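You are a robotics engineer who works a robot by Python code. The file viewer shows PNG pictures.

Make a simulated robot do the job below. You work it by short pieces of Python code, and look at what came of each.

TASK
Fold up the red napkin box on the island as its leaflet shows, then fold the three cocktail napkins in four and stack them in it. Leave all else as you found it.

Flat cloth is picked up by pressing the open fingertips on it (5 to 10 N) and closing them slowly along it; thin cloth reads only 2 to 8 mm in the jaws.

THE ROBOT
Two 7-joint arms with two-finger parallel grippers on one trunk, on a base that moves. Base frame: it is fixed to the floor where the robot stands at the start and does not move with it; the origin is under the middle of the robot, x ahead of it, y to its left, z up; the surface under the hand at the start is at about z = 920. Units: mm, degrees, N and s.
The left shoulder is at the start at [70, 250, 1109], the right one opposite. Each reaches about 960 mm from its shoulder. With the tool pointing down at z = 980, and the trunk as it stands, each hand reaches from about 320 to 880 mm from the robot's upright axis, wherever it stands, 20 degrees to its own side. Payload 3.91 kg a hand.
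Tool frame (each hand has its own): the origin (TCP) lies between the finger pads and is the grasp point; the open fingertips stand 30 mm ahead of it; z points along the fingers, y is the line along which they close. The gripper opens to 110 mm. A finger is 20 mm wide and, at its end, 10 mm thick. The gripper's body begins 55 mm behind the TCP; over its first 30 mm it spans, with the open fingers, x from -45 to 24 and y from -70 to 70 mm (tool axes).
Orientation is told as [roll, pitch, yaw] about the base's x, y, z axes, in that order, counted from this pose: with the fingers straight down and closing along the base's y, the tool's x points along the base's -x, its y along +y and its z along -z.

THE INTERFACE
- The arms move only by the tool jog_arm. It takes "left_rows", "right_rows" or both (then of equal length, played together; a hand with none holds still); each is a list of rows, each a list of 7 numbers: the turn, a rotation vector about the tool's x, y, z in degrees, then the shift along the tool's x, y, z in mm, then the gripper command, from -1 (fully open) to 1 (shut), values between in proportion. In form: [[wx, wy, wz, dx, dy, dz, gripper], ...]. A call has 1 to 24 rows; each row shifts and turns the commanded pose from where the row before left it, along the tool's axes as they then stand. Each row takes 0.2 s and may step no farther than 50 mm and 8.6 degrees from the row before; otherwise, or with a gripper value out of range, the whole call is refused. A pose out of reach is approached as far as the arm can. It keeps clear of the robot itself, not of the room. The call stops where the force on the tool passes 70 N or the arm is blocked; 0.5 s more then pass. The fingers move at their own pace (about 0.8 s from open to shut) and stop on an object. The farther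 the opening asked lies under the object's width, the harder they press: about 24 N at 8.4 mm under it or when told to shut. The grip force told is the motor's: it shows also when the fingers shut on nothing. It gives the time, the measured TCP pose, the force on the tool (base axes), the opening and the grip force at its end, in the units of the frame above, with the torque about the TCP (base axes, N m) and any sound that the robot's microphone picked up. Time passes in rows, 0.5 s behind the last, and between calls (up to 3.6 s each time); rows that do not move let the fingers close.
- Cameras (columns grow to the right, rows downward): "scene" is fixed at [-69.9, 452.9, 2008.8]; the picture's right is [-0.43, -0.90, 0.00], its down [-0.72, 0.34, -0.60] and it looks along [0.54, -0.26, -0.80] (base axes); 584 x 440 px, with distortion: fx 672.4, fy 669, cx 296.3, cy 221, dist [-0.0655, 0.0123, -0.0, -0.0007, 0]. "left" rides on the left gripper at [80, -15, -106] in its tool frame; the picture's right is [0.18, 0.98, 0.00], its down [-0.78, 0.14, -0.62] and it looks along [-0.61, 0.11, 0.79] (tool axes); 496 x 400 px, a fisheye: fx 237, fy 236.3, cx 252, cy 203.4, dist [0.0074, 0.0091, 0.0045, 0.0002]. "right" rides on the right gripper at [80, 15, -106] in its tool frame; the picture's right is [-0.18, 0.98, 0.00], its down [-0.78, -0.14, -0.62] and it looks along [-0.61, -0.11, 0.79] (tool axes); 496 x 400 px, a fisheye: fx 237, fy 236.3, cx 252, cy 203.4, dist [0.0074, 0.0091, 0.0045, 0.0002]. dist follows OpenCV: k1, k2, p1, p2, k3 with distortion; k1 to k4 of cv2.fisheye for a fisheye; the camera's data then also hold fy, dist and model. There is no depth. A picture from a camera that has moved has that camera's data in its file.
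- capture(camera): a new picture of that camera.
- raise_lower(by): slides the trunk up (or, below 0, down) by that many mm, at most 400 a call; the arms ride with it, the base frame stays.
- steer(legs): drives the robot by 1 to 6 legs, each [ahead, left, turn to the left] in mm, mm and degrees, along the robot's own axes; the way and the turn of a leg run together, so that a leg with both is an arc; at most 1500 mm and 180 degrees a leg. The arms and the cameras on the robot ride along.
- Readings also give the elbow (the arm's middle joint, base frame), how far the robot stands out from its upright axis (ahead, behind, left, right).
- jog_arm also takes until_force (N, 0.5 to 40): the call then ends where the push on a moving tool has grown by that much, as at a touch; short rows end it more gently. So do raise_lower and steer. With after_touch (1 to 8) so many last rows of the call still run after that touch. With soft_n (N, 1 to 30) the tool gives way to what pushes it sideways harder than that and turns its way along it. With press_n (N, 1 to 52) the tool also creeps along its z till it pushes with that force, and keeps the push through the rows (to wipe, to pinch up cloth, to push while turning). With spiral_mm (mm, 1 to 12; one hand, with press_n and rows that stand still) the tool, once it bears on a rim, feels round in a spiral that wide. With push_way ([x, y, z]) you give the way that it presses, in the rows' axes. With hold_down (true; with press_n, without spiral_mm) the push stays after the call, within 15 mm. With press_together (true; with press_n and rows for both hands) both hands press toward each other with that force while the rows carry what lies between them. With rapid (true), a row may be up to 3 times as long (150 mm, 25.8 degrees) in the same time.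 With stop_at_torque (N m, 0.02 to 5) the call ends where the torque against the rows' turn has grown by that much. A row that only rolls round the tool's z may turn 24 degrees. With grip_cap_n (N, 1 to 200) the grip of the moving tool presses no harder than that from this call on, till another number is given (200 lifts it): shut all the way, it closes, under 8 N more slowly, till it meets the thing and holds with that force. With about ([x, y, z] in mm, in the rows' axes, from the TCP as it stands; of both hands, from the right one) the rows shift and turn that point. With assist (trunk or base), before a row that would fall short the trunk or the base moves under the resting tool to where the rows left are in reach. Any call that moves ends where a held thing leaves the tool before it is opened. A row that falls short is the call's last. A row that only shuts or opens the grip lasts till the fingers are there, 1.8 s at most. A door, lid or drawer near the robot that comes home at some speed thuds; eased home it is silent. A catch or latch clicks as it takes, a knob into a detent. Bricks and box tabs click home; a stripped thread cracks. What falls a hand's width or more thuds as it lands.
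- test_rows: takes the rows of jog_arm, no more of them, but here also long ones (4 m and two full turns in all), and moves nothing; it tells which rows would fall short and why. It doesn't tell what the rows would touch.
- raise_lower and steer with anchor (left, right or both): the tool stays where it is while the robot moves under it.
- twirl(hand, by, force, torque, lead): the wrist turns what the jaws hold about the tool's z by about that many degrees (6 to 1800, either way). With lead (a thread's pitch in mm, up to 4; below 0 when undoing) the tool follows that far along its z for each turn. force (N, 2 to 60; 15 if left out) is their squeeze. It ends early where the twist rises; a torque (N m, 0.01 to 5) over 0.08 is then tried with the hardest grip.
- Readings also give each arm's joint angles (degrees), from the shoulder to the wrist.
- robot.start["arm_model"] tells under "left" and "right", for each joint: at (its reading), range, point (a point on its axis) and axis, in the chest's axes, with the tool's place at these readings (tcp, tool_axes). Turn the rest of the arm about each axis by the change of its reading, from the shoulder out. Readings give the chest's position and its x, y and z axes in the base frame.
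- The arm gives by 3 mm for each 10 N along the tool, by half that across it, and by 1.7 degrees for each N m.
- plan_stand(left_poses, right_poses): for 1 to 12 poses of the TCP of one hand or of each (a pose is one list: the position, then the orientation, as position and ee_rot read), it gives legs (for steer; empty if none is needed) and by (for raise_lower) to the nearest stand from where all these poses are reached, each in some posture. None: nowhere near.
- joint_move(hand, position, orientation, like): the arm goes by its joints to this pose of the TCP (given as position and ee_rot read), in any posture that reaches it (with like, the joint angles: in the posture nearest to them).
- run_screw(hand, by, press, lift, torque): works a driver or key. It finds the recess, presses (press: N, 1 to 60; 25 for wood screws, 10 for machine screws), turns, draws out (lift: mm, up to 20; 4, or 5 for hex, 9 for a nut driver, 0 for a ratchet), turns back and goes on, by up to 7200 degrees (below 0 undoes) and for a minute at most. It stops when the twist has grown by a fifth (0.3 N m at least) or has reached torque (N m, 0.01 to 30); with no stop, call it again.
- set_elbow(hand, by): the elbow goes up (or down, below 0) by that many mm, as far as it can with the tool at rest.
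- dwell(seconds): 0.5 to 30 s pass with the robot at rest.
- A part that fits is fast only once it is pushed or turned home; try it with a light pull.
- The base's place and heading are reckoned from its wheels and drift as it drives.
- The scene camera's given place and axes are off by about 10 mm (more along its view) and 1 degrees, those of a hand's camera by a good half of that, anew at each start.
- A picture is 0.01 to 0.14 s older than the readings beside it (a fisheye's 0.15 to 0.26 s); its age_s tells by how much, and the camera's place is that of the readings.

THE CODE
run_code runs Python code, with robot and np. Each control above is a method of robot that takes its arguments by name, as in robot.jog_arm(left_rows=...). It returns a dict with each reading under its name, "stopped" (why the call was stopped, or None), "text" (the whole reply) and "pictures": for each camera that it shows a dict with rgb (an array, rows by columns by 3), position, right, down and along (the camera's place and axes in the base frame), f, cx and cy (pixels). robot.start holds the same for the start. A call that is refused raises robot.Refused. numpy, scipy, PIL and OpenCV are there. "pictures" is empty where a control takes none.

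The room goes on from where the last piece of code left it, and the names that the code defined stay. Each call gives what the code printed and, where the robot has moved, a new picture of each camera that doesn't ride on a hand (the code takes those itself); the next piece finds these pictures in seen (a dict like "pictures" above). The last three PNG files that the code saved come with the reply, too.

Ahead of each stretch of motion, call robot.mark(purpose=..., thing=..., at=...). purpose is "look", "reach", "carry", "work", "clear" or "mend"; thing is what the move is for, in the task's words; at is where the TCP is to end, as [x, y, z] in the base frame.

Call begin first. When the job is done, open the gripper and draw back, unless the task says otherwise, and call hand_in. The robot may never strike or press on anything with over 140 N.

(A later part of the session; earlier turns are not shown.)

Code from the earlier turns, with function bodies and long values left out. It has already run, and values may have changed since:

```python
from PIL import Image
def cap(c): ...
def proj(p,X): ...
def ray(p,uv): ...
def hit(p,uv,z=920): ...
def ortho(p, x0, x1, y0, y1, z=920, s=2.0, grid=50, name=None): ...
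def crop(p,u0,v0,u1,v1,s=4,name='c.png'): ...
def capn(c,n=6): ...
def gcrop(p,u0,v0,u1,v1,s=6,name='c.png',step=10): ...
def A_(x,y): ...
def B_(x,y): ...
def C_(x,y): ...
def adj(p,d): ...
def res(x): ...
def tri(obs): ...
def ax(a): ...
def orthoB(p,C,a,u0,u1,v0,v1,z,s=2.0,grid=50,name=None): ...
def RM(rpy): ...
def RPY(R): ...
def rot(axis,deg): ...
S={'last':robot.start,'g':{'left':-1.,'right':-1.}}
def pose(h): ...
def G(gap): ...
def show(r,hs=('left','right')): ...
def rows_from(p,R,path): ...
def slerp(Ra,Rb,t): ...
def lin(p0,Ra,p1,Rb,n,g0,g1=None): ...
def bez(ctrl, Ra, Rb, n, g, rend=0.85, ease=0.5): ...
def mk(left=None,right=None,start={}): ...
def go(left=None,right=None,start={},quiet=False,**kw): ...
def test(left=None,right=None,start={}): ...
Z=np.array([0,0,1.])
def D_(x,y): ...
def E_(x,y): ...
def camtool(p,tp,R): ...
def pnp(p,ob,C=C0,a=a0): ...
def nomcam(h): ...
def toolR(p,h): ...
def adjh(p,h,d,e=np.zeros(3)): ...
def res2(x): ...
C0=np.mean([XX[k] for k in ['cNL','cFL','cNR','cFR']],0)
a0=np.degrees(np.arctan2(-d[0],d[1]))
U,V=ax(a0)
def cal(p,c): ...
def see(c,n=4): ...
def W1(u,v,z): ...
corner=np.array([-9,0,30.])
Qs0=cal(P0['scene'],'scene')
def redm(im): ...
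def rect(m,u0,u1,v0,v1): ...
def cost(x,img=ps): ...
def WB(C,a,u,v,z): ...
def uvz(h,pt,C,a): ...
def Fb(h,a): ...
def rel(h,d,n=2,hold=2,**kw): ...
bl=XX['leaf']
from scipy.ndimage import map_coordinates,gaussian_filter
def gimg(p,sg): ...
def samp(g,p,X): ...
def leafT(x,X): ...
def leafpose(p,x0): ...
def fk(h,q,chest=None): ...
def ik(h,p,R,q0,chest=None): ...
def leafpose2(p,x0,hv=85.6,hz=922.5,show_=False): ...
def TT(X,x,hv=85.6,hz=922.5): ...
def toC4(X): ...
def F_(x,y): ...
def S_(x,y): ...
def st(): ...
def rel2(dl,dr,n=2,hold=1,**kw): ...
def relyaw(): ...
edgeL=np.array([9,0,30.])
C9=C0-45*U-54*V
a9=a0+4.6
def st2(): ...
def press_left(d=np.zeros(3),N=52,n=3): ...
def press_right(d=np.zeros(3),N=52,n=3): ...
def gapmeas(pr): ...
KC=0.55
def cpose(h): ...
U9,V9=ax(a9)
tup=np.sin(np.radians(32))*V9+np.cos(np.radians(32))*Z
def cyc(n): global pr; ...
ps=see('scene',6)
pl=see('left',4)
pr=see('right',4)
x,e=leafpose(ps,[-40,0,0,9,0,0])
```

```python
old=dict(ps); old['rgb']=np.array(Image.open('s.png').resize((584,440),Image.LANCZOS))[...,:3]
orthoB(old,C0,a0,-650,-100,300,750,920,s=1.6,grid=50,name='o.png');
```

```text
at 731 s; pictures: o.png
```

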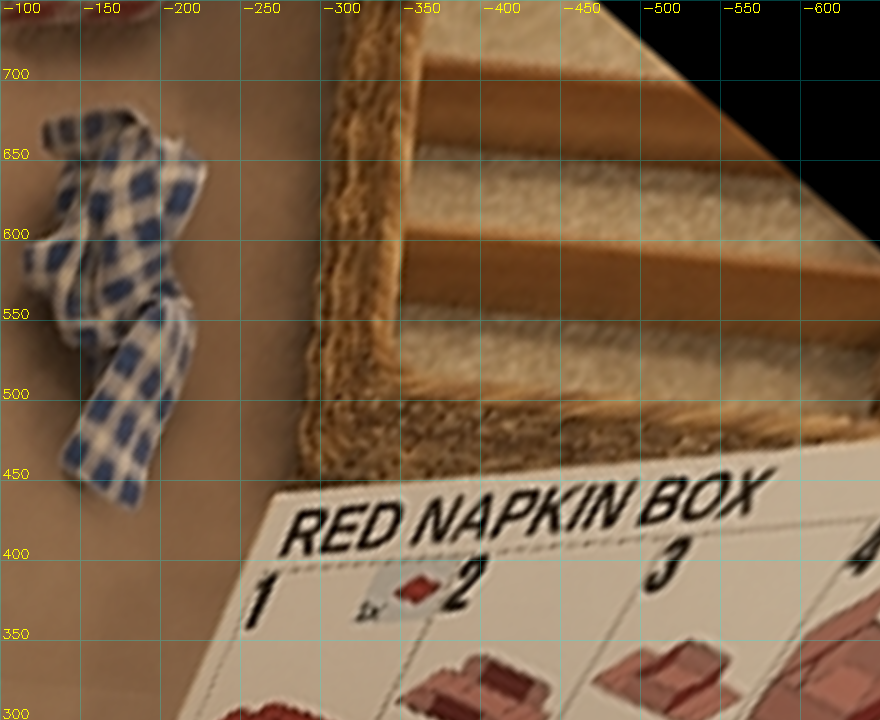

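```python
def gap2(pr):
    im=orthoB(pr,C9,a9,-200,-40,60,240,923,s=6,grid=0).astype(float); out=[]
    vs=240-np.arange(im.shape[0])/6
    for u_ in (-122,-165):
        c=int((-40-u_)*6); col=im[:,c-12:c+12].mean(1)
        m=(vs>90)&(vs<140); lum=gaussian_filter(col[:,0],2)-gaussian_filter(col[:,0],14); out.append(round(float(vs[m][np.argmin(lum[m])]),1))
    for u_ in (-105,-135):
        c=int((-40-u_)*6); col=im[:,c-12:c+12].mean(1); red=(col[:,0]-col[:,1])/(col.sum(1)+20)
        k=np.where((vs>out[0]+8)&(red<0.22))[0]; out.append(round(float(vs[k[-1]]),1))
    return out
print(gap2(pr))
aL=a0+9.5; UL,VL=ax(aL); nin=np.cos(np.radians(32))*VL-np.sin(np.radians(32))*Z; tup=np.sin(np.radians(32))*VL+np.cos(np.radians(32))*Z
press_right(8*tup-1.5*UL,N=46,n=4); st2()
for i in range(3):
    S['last']=robot.dwell(seconds=10); st2(); pr=see('right',2); g=gap2(pr); print(g)
    if g[0]>118: break
orthoB(pr,C9,a9,-260,-40,20,220,923,s=4,grid=20,name='o.png');
```

```text
[112.0, 108.3, 165.0, 167.7]
t 736.1 R [-121.26  174.75  940.67] [ -3.82 -38.95  23.3 ] [0.18, 1.16, 1.08] | L [-109.64  -11.24  920.87] [ 1.17 28.26 51.9 ] [-0.45, 0.58, 0.24] None
t 746.1 R [-121.47  179.42  939.22] [ -5.54 -36.91  23.7 ] [0.27, 1.02, 1.02] | L [-108.38  -16.35  921.03] [ 5.53 19.64 52.1 ] [-0.35, 0.98, -0.02] None
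[118.0, 114.3, 172.2, 177.5]
t 756.4 R [-121.75  186.38  935.52] [ -6.19 -37.16  21.8 ] [0.12, 1.04, 1.03] | L [-107.89  -16.02  921.02] [ 6.03 19.72 51.4 ] [-0.37, 0.85, 0.23] None
[126.7, 123.3, 181.7, 187.0]
at 756 s; pictures: scene, o.png
```

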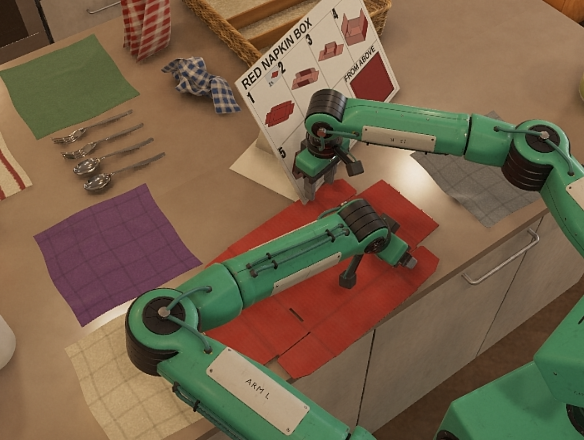

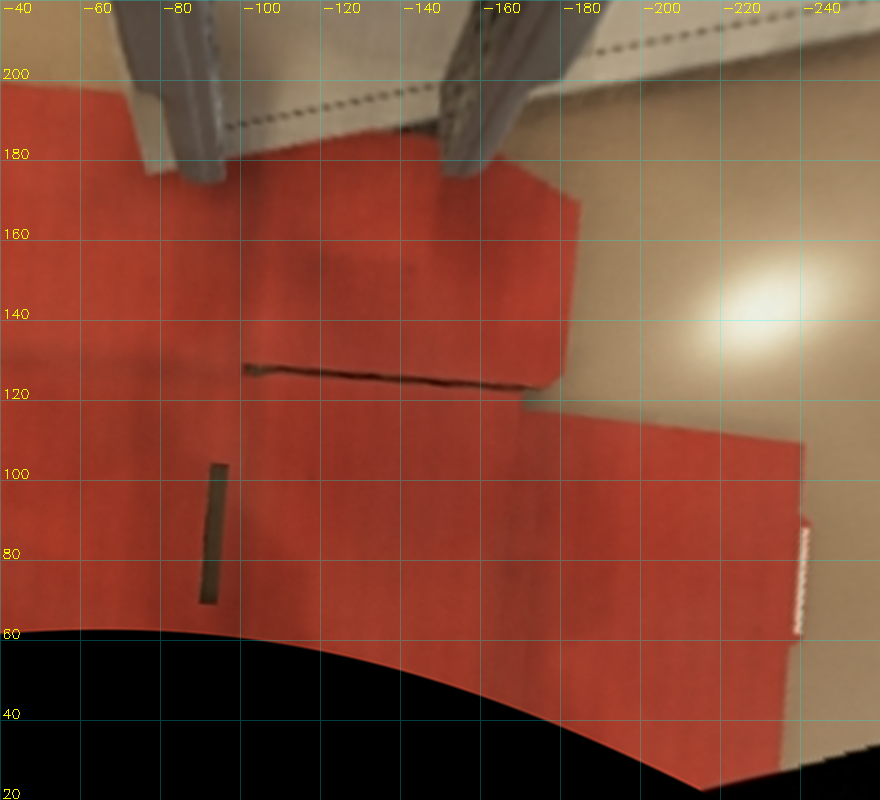

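```python
ps=see('scene',6); pl=see('left',4); pr=see('right',4)
S['last']=robot.dwell(seconds=0.5); st2(); print(S['last']['left_finger_gap'],S['last']['left_ee_rot'],S['last']['right_ee_rot'])
print(gap2(pr))
x,e=leafpose(ps,[-38,20,0,16,0,0]); print(x,e)
orthoB(pl,C9,a9,-160,-40,-90,150,921.5,s=5,grid=10,name='o2.png')
orthoB(ps,C0,a0,-650,300,-200,750,920,s=1.0,grid=50,name='o.png');
```

```text
t 760.8 R [-121.63  189.07  933.84] [ -6.19 -34.28  20.8 ] [0.19, 0.94, 0.94] | L [-107.86  -15.76  920.92] [ 3.28 19.66 49.6 ] [-0.43, 1.12, -0.01] None
95.4 [0.3, -31.5, -69.0] [0.5, -2.6, 22.1]
[129.7, 126.3, 185.2, 190.5]
[-31.56  18.57  -1.6   16.85  -0.78  -0.23] 0.18445769945252058
at 761 s; pictures: scene, o2.png, o.png
```

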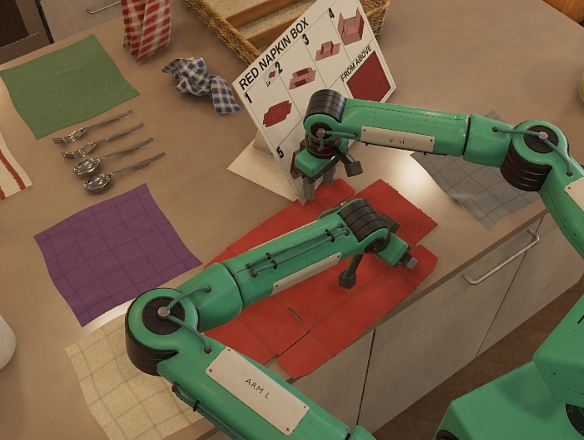

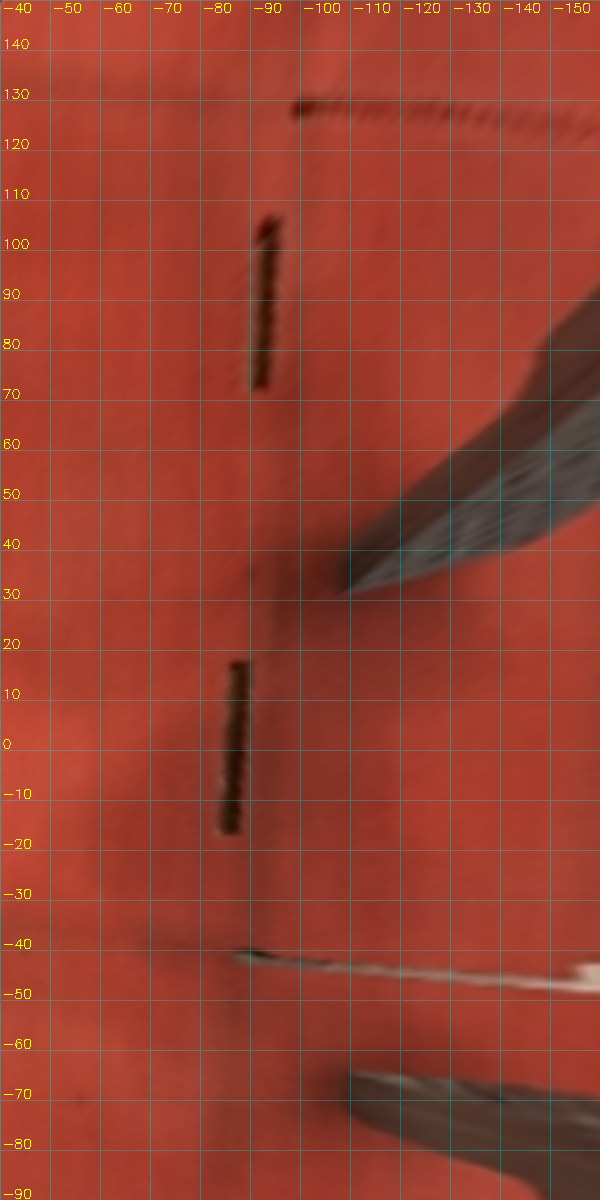

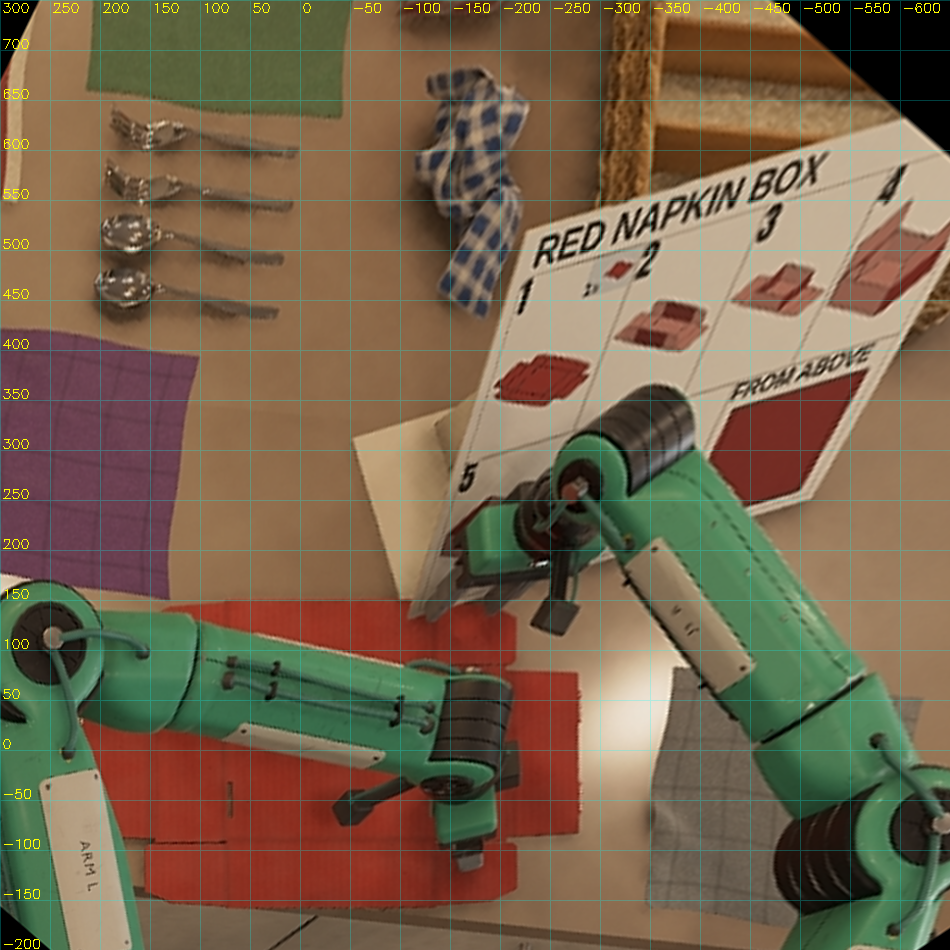

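```python
a10=12.0; C10=WB(C0,a0,-55,-40,923.2); U10,V10=ax(a10)
aH=18.0; UH,VH=ax(aH); nin=np.cos(np.radians(32))*VH-np.sin(np.radians(32))*Z; tup=np.sin(np.radians(32))*VH+np.cos(np.radians(32))*Z
Rn=rot(UH,-4)@RM([0,0,aH])
fo=np.array([-9,35,30.])   # left finger's outer far corner, gap 50
print((Rn@fo)@UH)
cl=WB(C10,a10,-76.8,134,921); UL,VL=ax(28.5)
edge=cl+35*Z+35*np.tan(np.radians(32))*VL
waitR=edge-25*VH+4*Z-Rn@fo
pR,RR=pose('right'); cR=cpose('right'); pL,RL=pose('left'); cL=cpose('left')
RLn=rot(Z,-3.8)@RM([0.0,-31.0,-69.0])
tgL=WB(C9,a9,-89.2,35.5,923.5)-RLn@edgeL
pathR=lin(cR[0],cR[1],pR-2*V9,RR,3,G(50))+bez([pR-2*V9,pR-25*V9+10*Z,waitR],RR,Rn,7,G(50))
pathL=lin(cL[0],cL[1],pL+1*Z,RL,3,G(100))+bez([pL+1*Z,pL+16*Z,tgL+16*Z,tgL],RL,RLn,7,lambda t:G(100-19*min(1,t*1.6)))
print(waitR,tgL,pL)
test(pathL,pathR,start={'left':cL,'right':cR})
robot.mark(purpose='mend',thing='leaflet clamped on the box blank',at=[float(v) for v in tgL])
go(pathL,pathR,start={'left':cL,'right':cR},quiet=True); st2(); print(S['last']['left_finger_gap'],S['last']['left_ee_rot'])
pl=see('left',3)
orthoB(pl,C9,a9,-160,-40,-90,150,921.5,s=5,grid=10,name='o2.png');
```

```text
35.0
[663.02  10.12 989.3 ] [566.02  33.27 953.85] [523.7  -2.  951.2]
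every row is in reach
t 767.7 R [-140.05  120.72  959.56] [-0.39  0.18  0.  ] [0.05, 0.05, -0.01] | L [-91.7   43.06 923.42] [-1.19  0.63  0.5 ] [0.19, 0.12, -0.09] None
79.8 [-2.5, -29.8, -72.6]
at 768 s; pictures: scene, o2.png
```

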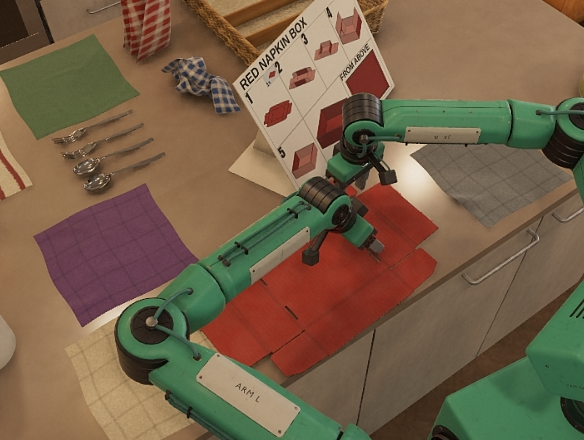

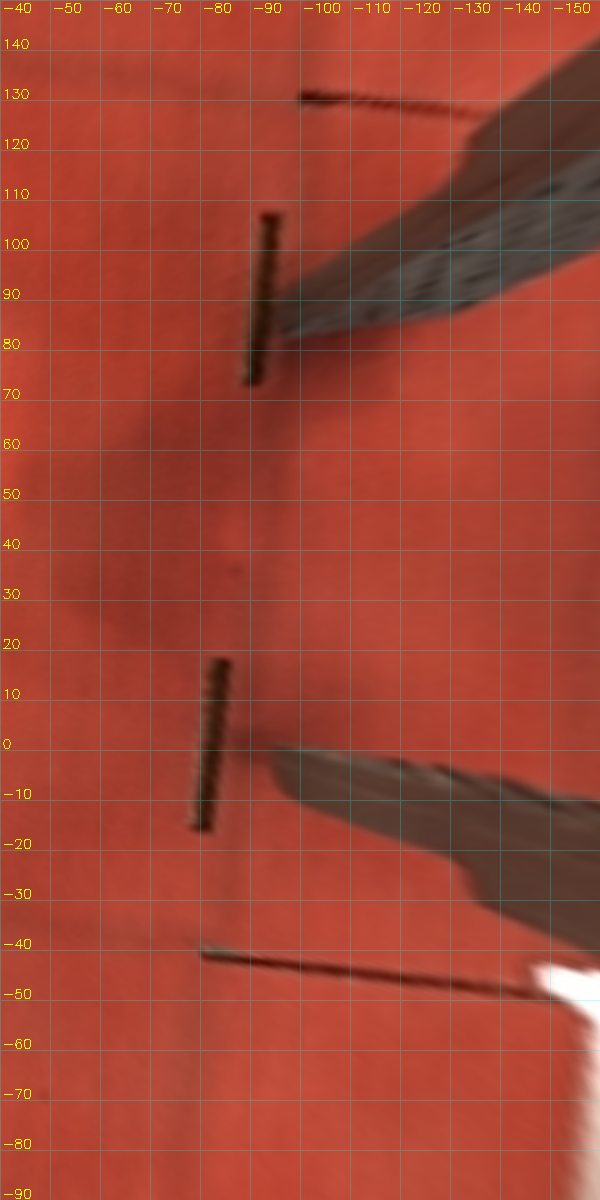

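```python
def press_left(d=np.zeros(3),N=52,n=3,Rn=None,gap=81):
    p,R=pose('left'); go(left=lin(p,R,p+d,R if Rn is None else Rn,n,G(gap)),press_n=N,hold_down=True,push_way=[float(v) for v in R.T@(-Z)],quiet=True)
pL,RL=pose('left')
RLn=rot(Z,-6.7)@RM([0.2,-31.0,-69.0])
tgL=WB(C9,a9,-85.4,36.1,922.3)-RLn@edgeL
go(left=lin(pL,RL,tgL+1.2*Z,RLn,3,G(81))+[(tgL,RLn,G(81))],quiet=True); st2()
press_left(N=32,n=2); st2(); print(S['last']['left_finger_gap'],S['last']['left_ee_rot'])
pl=see('left',3)
orthoB(pl,C9,a9,-160,-40,-90,150,921.5,s=5,grid=10,name='o2.png');
```

```text
t 773.0 R [-139.83  120.69  959.76] [-0.14  0.38  0.4 ] [0.01, 0.07, -0.02] | L [-85.56  36.31 922.01] [-1.38  0.56  0.9 ] [0.21, 0.1, -0.09] None
t 773.8 R [-139.63  119.72  960.06] [-0.16  0.15  0.4 ] [0.02, 0.04, -0.01] | L [-85.79  35.67 920.49] [ 0.45 -0.36 24.5 ] [-0.03, 0.22, -0.08] None
79.5 [-0.1, -31.3, -75.8]
at 774 s; pictures: scene, o2.png
```

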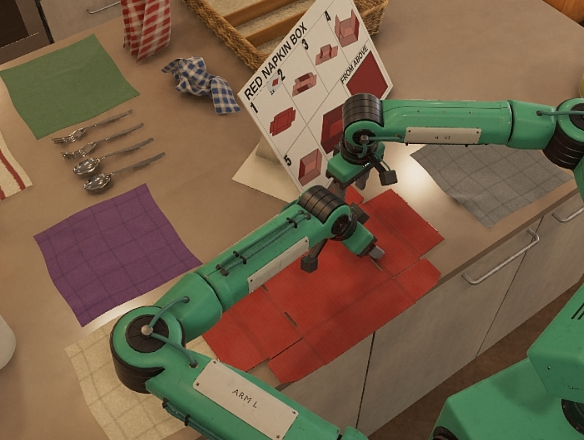

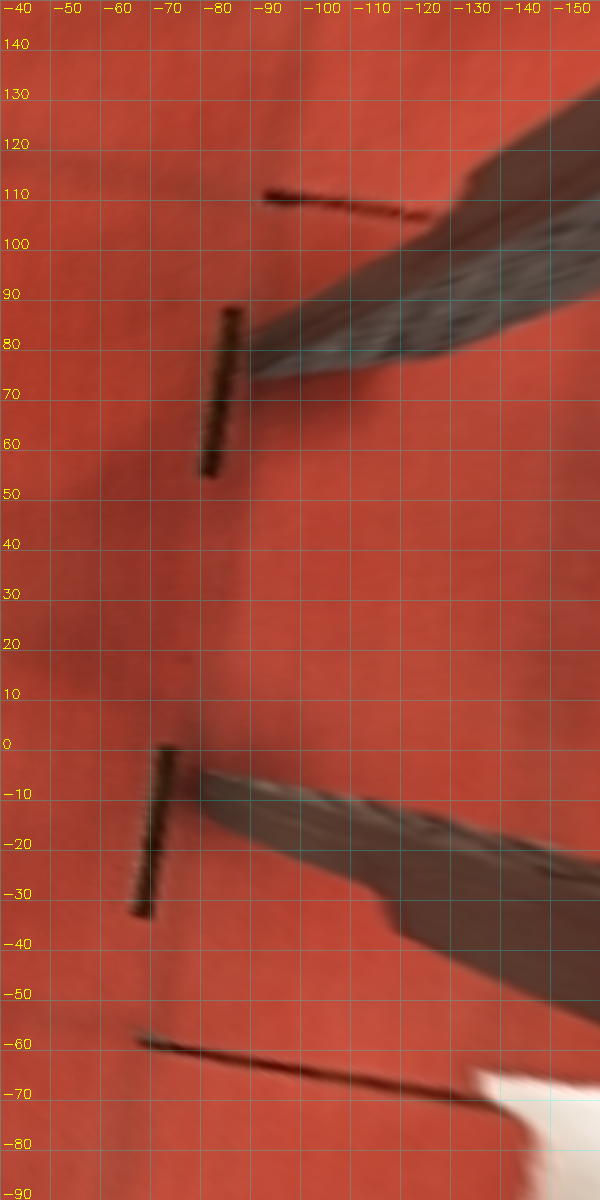

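```python
ps=see('scene',6); pr=see('right',4); pl=see('left',3)
x,e=leafpose(ps,[-20,10,0,24,0,0]); print(x,e)
orthoB(ps,C0,a0,-700,300,-200,750,920,s=1.0,grid=50,name='o.png')
orthoB(pr,C9,a9,-260,20,40,260,923,s=3.5,grid=20,name='o2.png')
Image.fromarray(np.hstack([pl['rgb'],pr['rgb']])).resize((1488,600),Image.LANCZOS).save('h.png')
```

```text
[-38.13  -7.13  -2.43  22.55  -0.74  -1.03] 0.08064315742072037
at 778 s; pictures: o.png, o2.png, h.png
```

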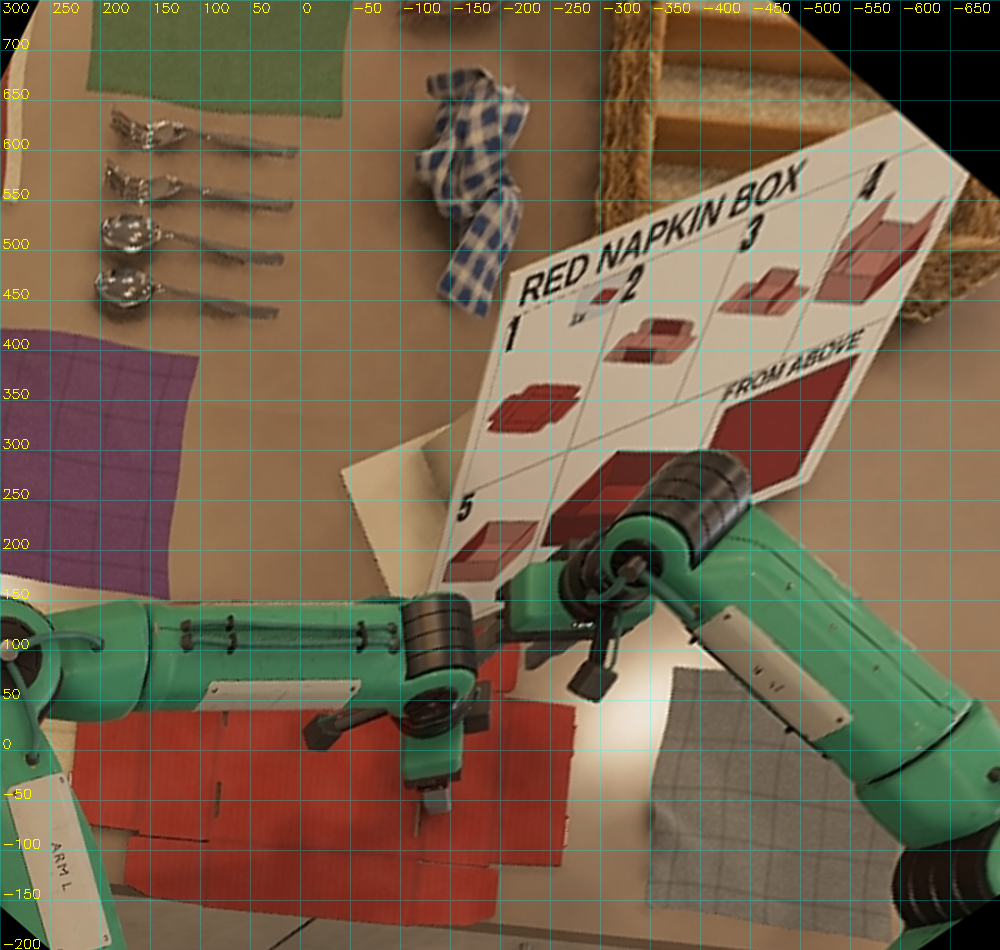

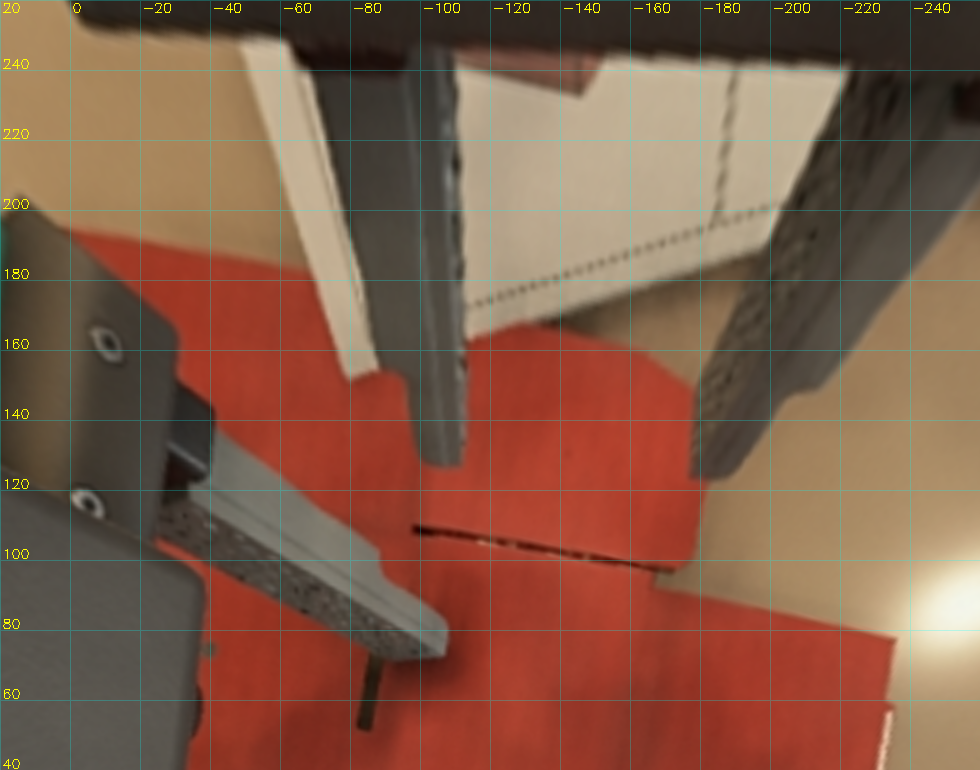

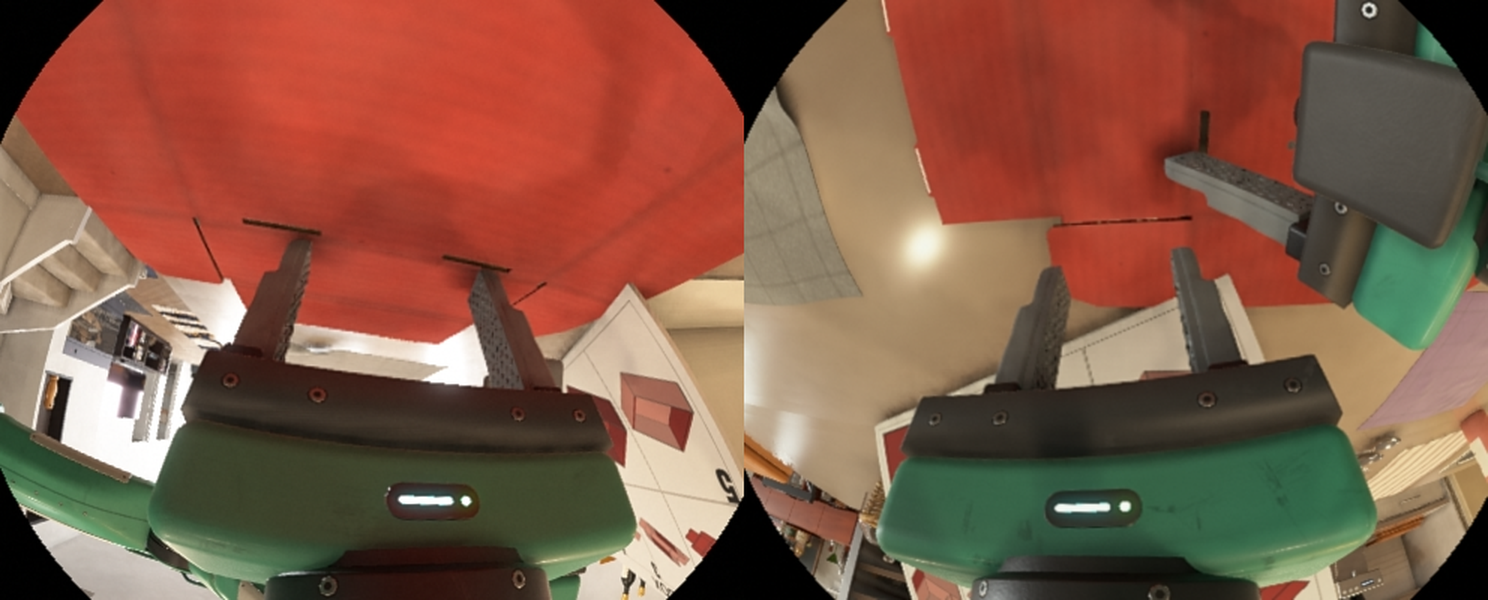

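```python
from scipy.ndimage import map_coordinates
def blankpose(p,C,a,rng=(24,24,6),both=False):
    pts=[];nr=[]
    for su in ((-1,1) if both else (-1,)):
        for sv in (-1,1):
            for v in np.linspace(30,61,10): pts.append((su*100.7,sv*v)); nr.append((1,0))
            for u in np.linspace(107,170,14): pts.append((su*u,sv*86.8)); nr.append((0,1))
    pts=np.array(pts);nr=np.array(nr,float)
    im=orthoB(p,C,a,-260,260,-180,180,922,s=2,grid=0).astype(float)
    r=gaussian_filter(im[...,0],1.0); red=((im[...,0]-im[...,1])/(im.sum(2)+20)>0.25)
    rid=[]
    for axx in (1,0):
        s1=np.roll(r,9,axx); s2=np.roll(r,-9,axx); ok=np.roll(red,9,axx)&np.roll(red,-9,axx)
        rid.append(np.clip((np.minimum(s1,s2)-r)/(np.minimum(s1,s2)+10),0,0.6)*ok)
    def sc(x,rd):
        t=np.radians(x[2]); u=pts[:,0]*np.cos(t)+pts[:,1]*np.sin(t)+x[0]; v=-pts[:,0]*np.sin(t)+pts[:,1]*np.cos(t)+x[1]
        c=[(180-v)*2,(260-u)*2]
        return np.where(nr[:,0]>0,map_coordinates(rd[0],c,order=1),map_coordinates(rd[1],c,order=1)).sum()
    rd=[gaussian_filter(q,3) for q in rid]
    best=max(((du,dv,da) for du in np.arange(-rng[0],rng[0]+1,2) for dv in np.arange(-rng[1],rng[1]+1,2) for da in np.arange(-rng[2],rng[2]+.1,1)),key=lambda x:sc(x,rd))
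    from scipy.optimize import minimize
    rd=[gaussian_filter(q,1) for q in rid]
    s=minimize(lambda x:-sc(x,rd),best,method='Nelder-Mead',options=dict(initial_simplex=np.array(best)+np.vstack([np.zeros(3),np.diag([1,1,.4])])))
    U_,V_=ax(a); return C+s.x[0]*U_+s.x[1]*V_, a+s.x[2], -s.fun
def inC(P,C,a): U_,V_=ax(a); return np.array([(P-C)@U_,(P-C)@V_])
xl=np.array([-38,-7,-2,23,-.7,-1])
def status(Cg,ag,n=2):
    global xl,ps,pl,pr
    ps=see('scene',n); pl=see('left',n); pr=see('right',n)
    xl,e=leafpose(ps,xl); cor=bl+xl[0]*U+xl[1]*V
    Cr,ar,s1=blankpose(pr,Cg,ag); Cl,al,s2=blankpose(pl,Cg,ag)
    print('leaf',xl.round(1),round(e,2),'| blankR',inC(Cr,C0,a0).round(1),round(ar,1),round(s1,1),'blankL',inC(Cl,C0,a0).round(1),round(al,1),round(s2,1),'| corner in box',inC(cor,Cr,ar).round(1),'rel yaw',round(a0+xl[3]-ar,1),flush=True)
    return cor,a0+xl[3],Cr,ar,Cl,al
cor,aLf,Cr,ar,Cl,al=status(WB(C0,a0,-17,-22,923),10.8)
dr=WB(C0,a0,-50,-50,923)-Cr; dr[2]=0; print('drag',dr)
assert np.linalg.norm(dr)<60
aH=25.0; UH,VH=ax(aH); nin=np.cos(np.radians(32))*VH-np.sin(np.radians(32))*Z; tup=np.sin(np.radians(32))*VH+np.cos(np.radians(32))*Z
Rn=rot(UH,-4)@RM([0,0,aH])
def edgept(cor,aLf,h=35):
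    q=cor.copy(); q[2]=921; return q+h*Z+h*np.tan(np.radians(32))*ax(aLf)[1]
waitR=edgept(cor+dr,aLf)-16*VH+3*Z-Rn@fo
pR,RR=pose('right'); print(pR,waitR)
robot.mark(purpose='mend',thing='leaflet clamped on the box blank',at=[float(v) for v in waitR])
go(right=lin(pR,RR,waitR,Rn,2,G(50)),quiet=True)
press_left(dr,N=40,n=5); st2()
cor,aLf,Cr,ar,Cl,al=status(Cr+dr,ar)
pR,RR=pose('right'); tg=edgept(cor,aLf)-3*nin-Rn@fo; print(tg-pR)
assert np.linalg.norm(tg-pR)<30
go(right=lin(pR,RR,tg,Rn,2,G(50)),quiet=True)
press_left(N=52,n=1)
press_right(4*nin,N=28,n=3); st2()
for i in range(3):
    S['last']=robot.dwell(seconds=2); st2(); cor,aLf,Cr,ar,Cl,al=status(Cr,ar)
    if abs(inC(Cr,C0,a0)[1]+50)>18: break
orthoB(ps,C0,a0,-700,300,-200,750,920,s=1.0,grid=50,name='o.png')
orthoB(pr,Cr,ar,-260,20,0,220,923,s=3.5,grid=20,name='o2.png');
```

```text
leaf [-39.2  -9.2  -2.7  23.8  -0.8  -1.1] 0.08 | blankR [-21.7 -14.8] 10.8 7.0 blankL [-19.7 -11.4] 10.8 11.7 | corner in box [-81.1 123.4] rel yaw 28.6
drag [-26.25 -36.82   0.  ]
[654.4   4.3 989.4] [652.87   7.78 988.3 ]
t 784.6 R [-136.48  121.33  958.62] [-0.41 -0.04  0.3 ] [0.05, 0.04, -0.01] | L [-106.35    9.65  921.98] [-0.08  0.5   4.2 ] [0.21, -0.03, -0.08] stopped in row 5 (left hand): the force on the tool passed its limit at 100 N (the readings are from after the stop); the commanded pose is now the measured one
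leaf [-59.7 -31.8  -2.7  25.6  -0.6  -0.1] 0.12 | blankR [-40.7 -38. ] 11.6 7.1 blankL [-41.8 -34.6] 11.1 13.4 | corner in box [-84.1 123. ] rel yaw 29.7
[19.49 18.25 -1.01]
t 790.8 R [-123.63  148.37  957.51] [ -4.18 -16.37  10.6 ] [0.06, 0.49, 0.48] | L [-103.1    10.11  921.02] [ 9.49  2.87 48.  ] [0.04, 0.1, 0.66] None
t 792.8 R [-123.52  151.5   955.97] [ -6.39 -21.34  16.5 ] [0.17, 0.61, 0.59] | L [-102.25   11.75  920.9 ] [ 7.83  7.37 43.8 ] [0.07, 0.1, -0.07] None
leaf [-51.4 -29.6  -3.8  28.7  -1.1  -0.9] 0.2 | blankR [-30.2 -30.1] 10.3 6.8 blankL [-29.7 -27.5] 10.1 13.9 | corner in box [-84.  119.5] rel yaw 34.1
at 793 s; hardest force stop 100 N; pictures: scene, o.png, o2.png
```

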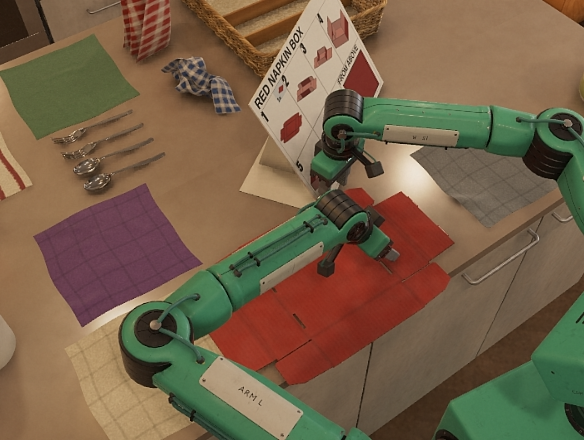

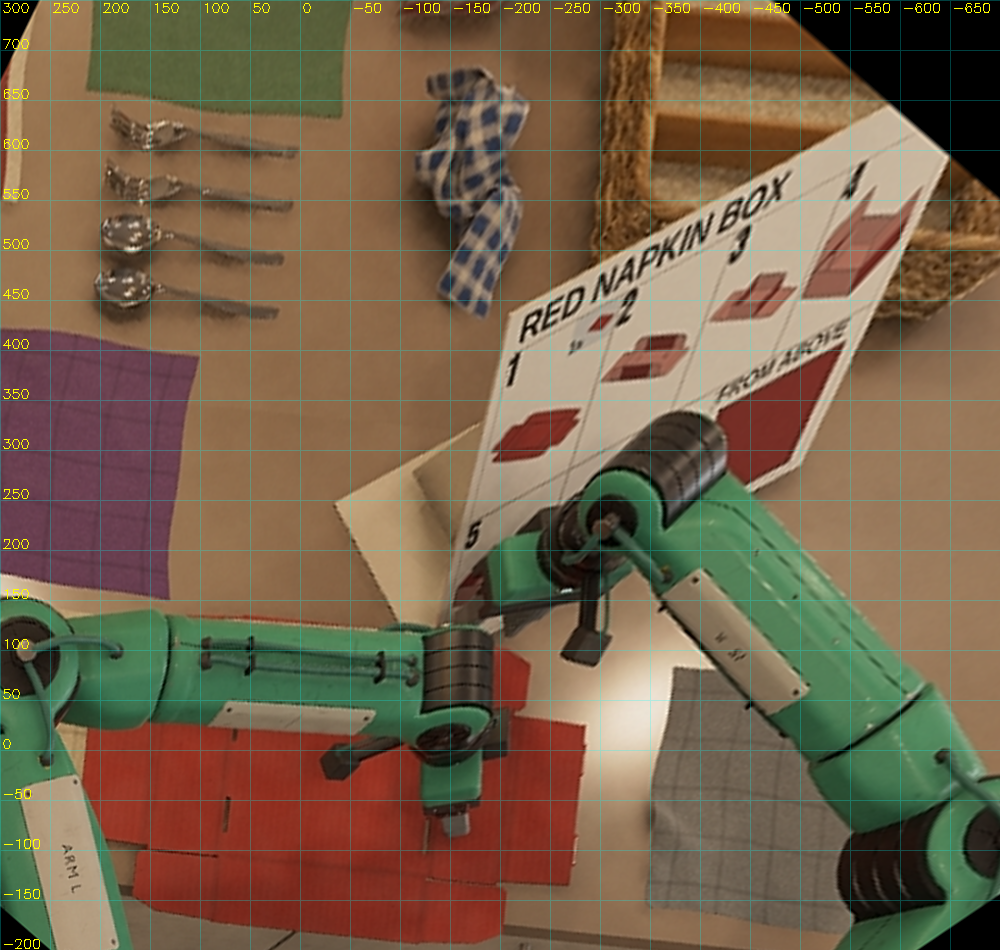

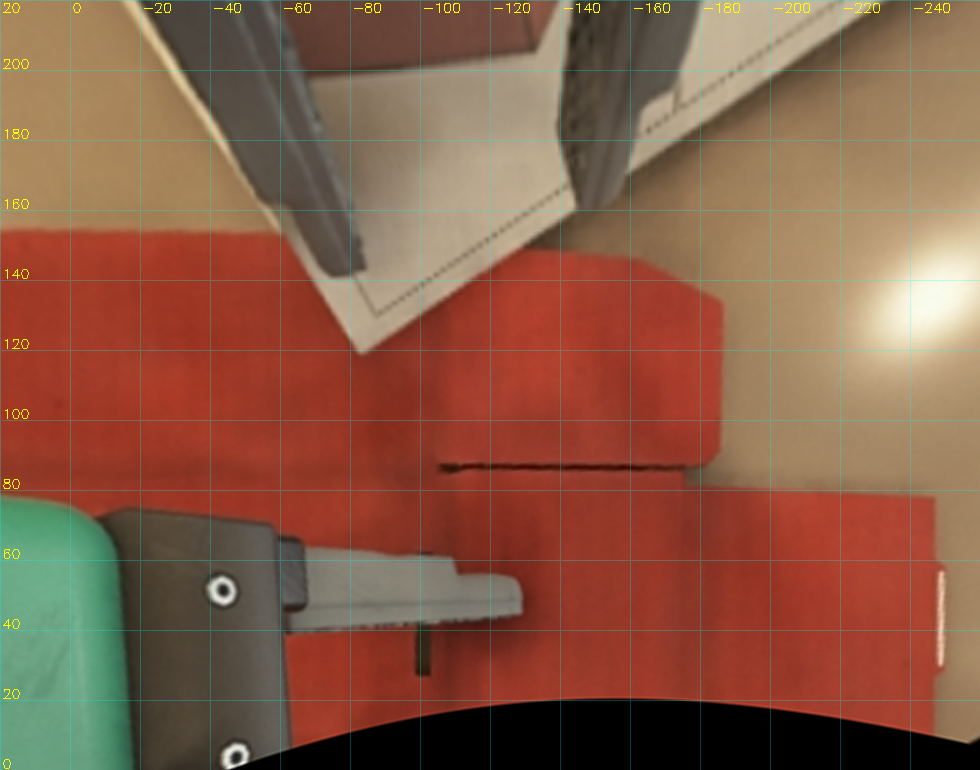

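```python
cor,aLf,Cr,ar,Cl,al=status(Cr,ar)
s32,c32=np.sin(np.radians(32)),np.cos(np.radians(32))
def pinchpose(cor,aLf,h=130,ins=13,beta=30):
    UL,VL=ax(aLf); up=s32*VL+c32*Z; b=np.radians(beta)
    zt=-(np.cos(b)*UL+np.sin(b)*up); xt=np.sin(b)*UL-np.cos(b)*up
    return edgept(cor,aLf,h)-ins*UL, np.column_stack([xt,np.cross(zt,xt),zt])
corp=cor-9*ax(aLf)[1]+2*ax(aLf)[0]+(Cl-Cr)*np.array([1,1,0])
pG,RG=pinchpose(corp,aLf+2)
pL,RL=pose('left'); pR,RR=pose('right')
cL=(pL-np.array([0,0,KC*52]),RL); cR=(pR+KC*26*nin,RR)
cL=(0.5*(cpose('left')[0]+cL[0]),RL); cR=(0.5*(cpose('right')[0]+cR[0]),RR)
Ub,Vb=ax(ar); RH=RM([0,0,ar-2]); pH=WB(Cr,ar,15,-40,961)
pre=pG-62*RG[:,2]
pathL=lin(cL[0],cL[1],pL+4*Z,RL,2,G(81))+bez([pL+4*Z,pL+60*Z+70*Ub,pG-190*RG[:,2],pre],RL,RG,11,G(76),rend=0.85,ease=0.3)+lin(pre,RG,pG,RG,4,G(76),G(60))
pathR=lin(cR[0],cR[1],pR-4*VH,RR,2,G(50))+bez([pR-4*VH,pR-60*VH,WB(Cr,ar,-130,0,985),pH],RR,RH,15,lambda t:G(50+50*t),ease=0.8)
r=test(pathL,pathR,start={'left':cL,'right':cR}); print(pG,RPY(RG),pH)
# clearance of the left fingertips from the card on the way
UL,VL=ax(aLf); up=s32*VL+c32*Z; nn=c32*VL-s32*Z; c0=edgept(cor,aLf,0)
for q,R_,g in pathL[4:]:
    print([np.array([(t-c0)@UL,(t-c0)@up,(t-c0)@nn]).round().tolist() for t in (q+R_@np.array([-10,43,30]),q+R_@np.array([-10,-43,30]))])
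if 'every row is in reach' in r['text']:
    robot.mark(purpose='mend',thing='leaflet clamped on the box blank',at=[float(v) for v in pG])
    go(pathL,pathR,start={'left':cL,'right':cR},quiet=True); st2()
    pl0=S['last']['pictures']
    p,R=pose('left'); q,Rq=pose('right')
    go(left=[(p,R,1.0)]*3,right=lin(q,Rq,np.r_[q[:2],954.5],RH,2,G(100)),quiet=True); st2(); print(S['last']['left_finger_gap'],S['last']['left_finger_force'])
    q,Rq=pose('right')
    go(right=lin(q,Rq,q,Rq,2,G(100)),press_n=45,hold_down=True,quiet=True); print(S['last']['text'])
    cor,aLf,Cr,ar,Cl,al=status(Cr,ar)
    orthoB(ps,C0,a0,-700,300,-200,750,920,s=1.0,grid=50,name='o.png')
    Image.fromarray(np.hstack([pl['rgb'],pr['rgb']])).resize((1488,600),Image.LANCZOS).save('h.png')
```

```text
leaf [-49.5 -25.   -5.3  29.   -1.1  -1. ] 0.19 | blankR [-28.5 -25.8] 10.3 6.8 blankL [-28.4 -25.4] 10.9 14.2 | corner in box [-83.9 119.7] rel yaw 34.4
every row is in reach
[ 717.27  105.13 1051.  ] [-51.33 -47.26  -0.71] [484.72 128.38 961.  ]
[[44.0, 31.0, -61.0], [71.0, -1.0, -136.0]]
[[56.0, 59.0, -50.0], [78.0, 30.0, -128.0]]
[[66.0, 87.0, -37.0], [83.0, 63.0, -118.0]]
[[74.0, 115.0, -22.0], [85.0, 96.0, -105.0]]
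[[78.0, 143.0, -7.0], [85.0, 129.0, -91.0]]
[[75.0, 168.0, 10.0], [78.0, 160.0, -76.0]]
[[60.0, 184.0, 26.0], [58.0, 182.0, -60.0]]
[[36.0, 182.0, 34.0], [33.0, 182.0, -52.0]]
[[16.0, 173.0, 35.0], [14.0, 173.0, -51.0]]
[[3.0, 166.0, 36.0], [0.0, 166.0, -50.0]]
[[-11.0, 158.0, 36.0], [-14.0, 158.0, -50.0]]
[[-25.0, 151.0, 37.0], [-27.0, 151.0, -49.0]]
[[-38.0, 143.0, 37.0], [-41.0, 143.0, -49.0]]
t 804.7 R [ 34.94   7.83 925.25] [-0.34  0.62  1.7 ] [0.04, 0.1, -0.02] | L [ -95.07  201.67 1036.62] [-1.   -0.48 -0.4 ] [0.14, 0.01, 0.01] None
t 805.8 R [ 35.13   7.38 925.4 ] [-3.63  2.6  13.8 ] [0.9, -0.16, -0.26] | L [ -94.79  200.95 1036.49] [ 5.53 -5.74 -0.8 ] [0.06, -0.52, 0.33] None
3.0 23.6
t: 806.6
left_position: [716.0, 101.1, 1055.7]
left_ee_rot: [-49.0, -47.8, -3.0]
left_contact_force: [-4.6, 0.5, -0.9]
left_mean force: [-5.29, 0.19, -0.91]
left_moment: [0.2, -0.6, -0.05]
left_finger_gap: 3.0
left_finger_force: 24.0
left_joint angles: [92.6, 44.0, -88.9, 92.8, 111.9, -30.9, 12.0]
left_elbow: [371.0, 513.0, 1122.0]
right_position: [489.1, 131.6, 952.6]
right_ee_rot: [-0.2, -0.4, 8.0]
right_contact_force: [0.6, -3.3, 23.0]
right_mean force: [1.88, -1.43, 19.57]
right_still pressing with: 45
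right_moment: [0.64, 0.06, -0.15]
right_finger_gap: 99.4
right_finger_force: 0.1
right_joint angles: [98.7, 1.2, -94.0, 91.7, -81.9, 86.1, -98.0]
right_elbow: [465.9, -237.9, 1167.0]
right joints allow a turn about the tool's z of: [290.0, -70.0]
trunk travel left (down, up): [-544.0, 396.0]
robot x, y, heading: [3.2, 1.4, 0.2]
stands out: [740.0, 290.0, 590.0, 310.0]
chest position: [1.8, 1.1, 1107.6]
chest axes: [[1.0, 0.0001, -0.0016], [-0.0001, 1.0, -0.0008], [0.0016, 0.0008, 1.0]]
stops so far: 1, the hardest at 100 N
leaf [-48.1 -43.5  -4.9  31.1  -0.9  -0.9] 0.1 | blankR [-22.2 -40.6] 7.9 10.1 blankL [-43.  15.] 4.8 0.0 | corner in box [-84.2 120.1] rel yaw 38.9
at 807 s; pictures: scene, o.png, h.png
```

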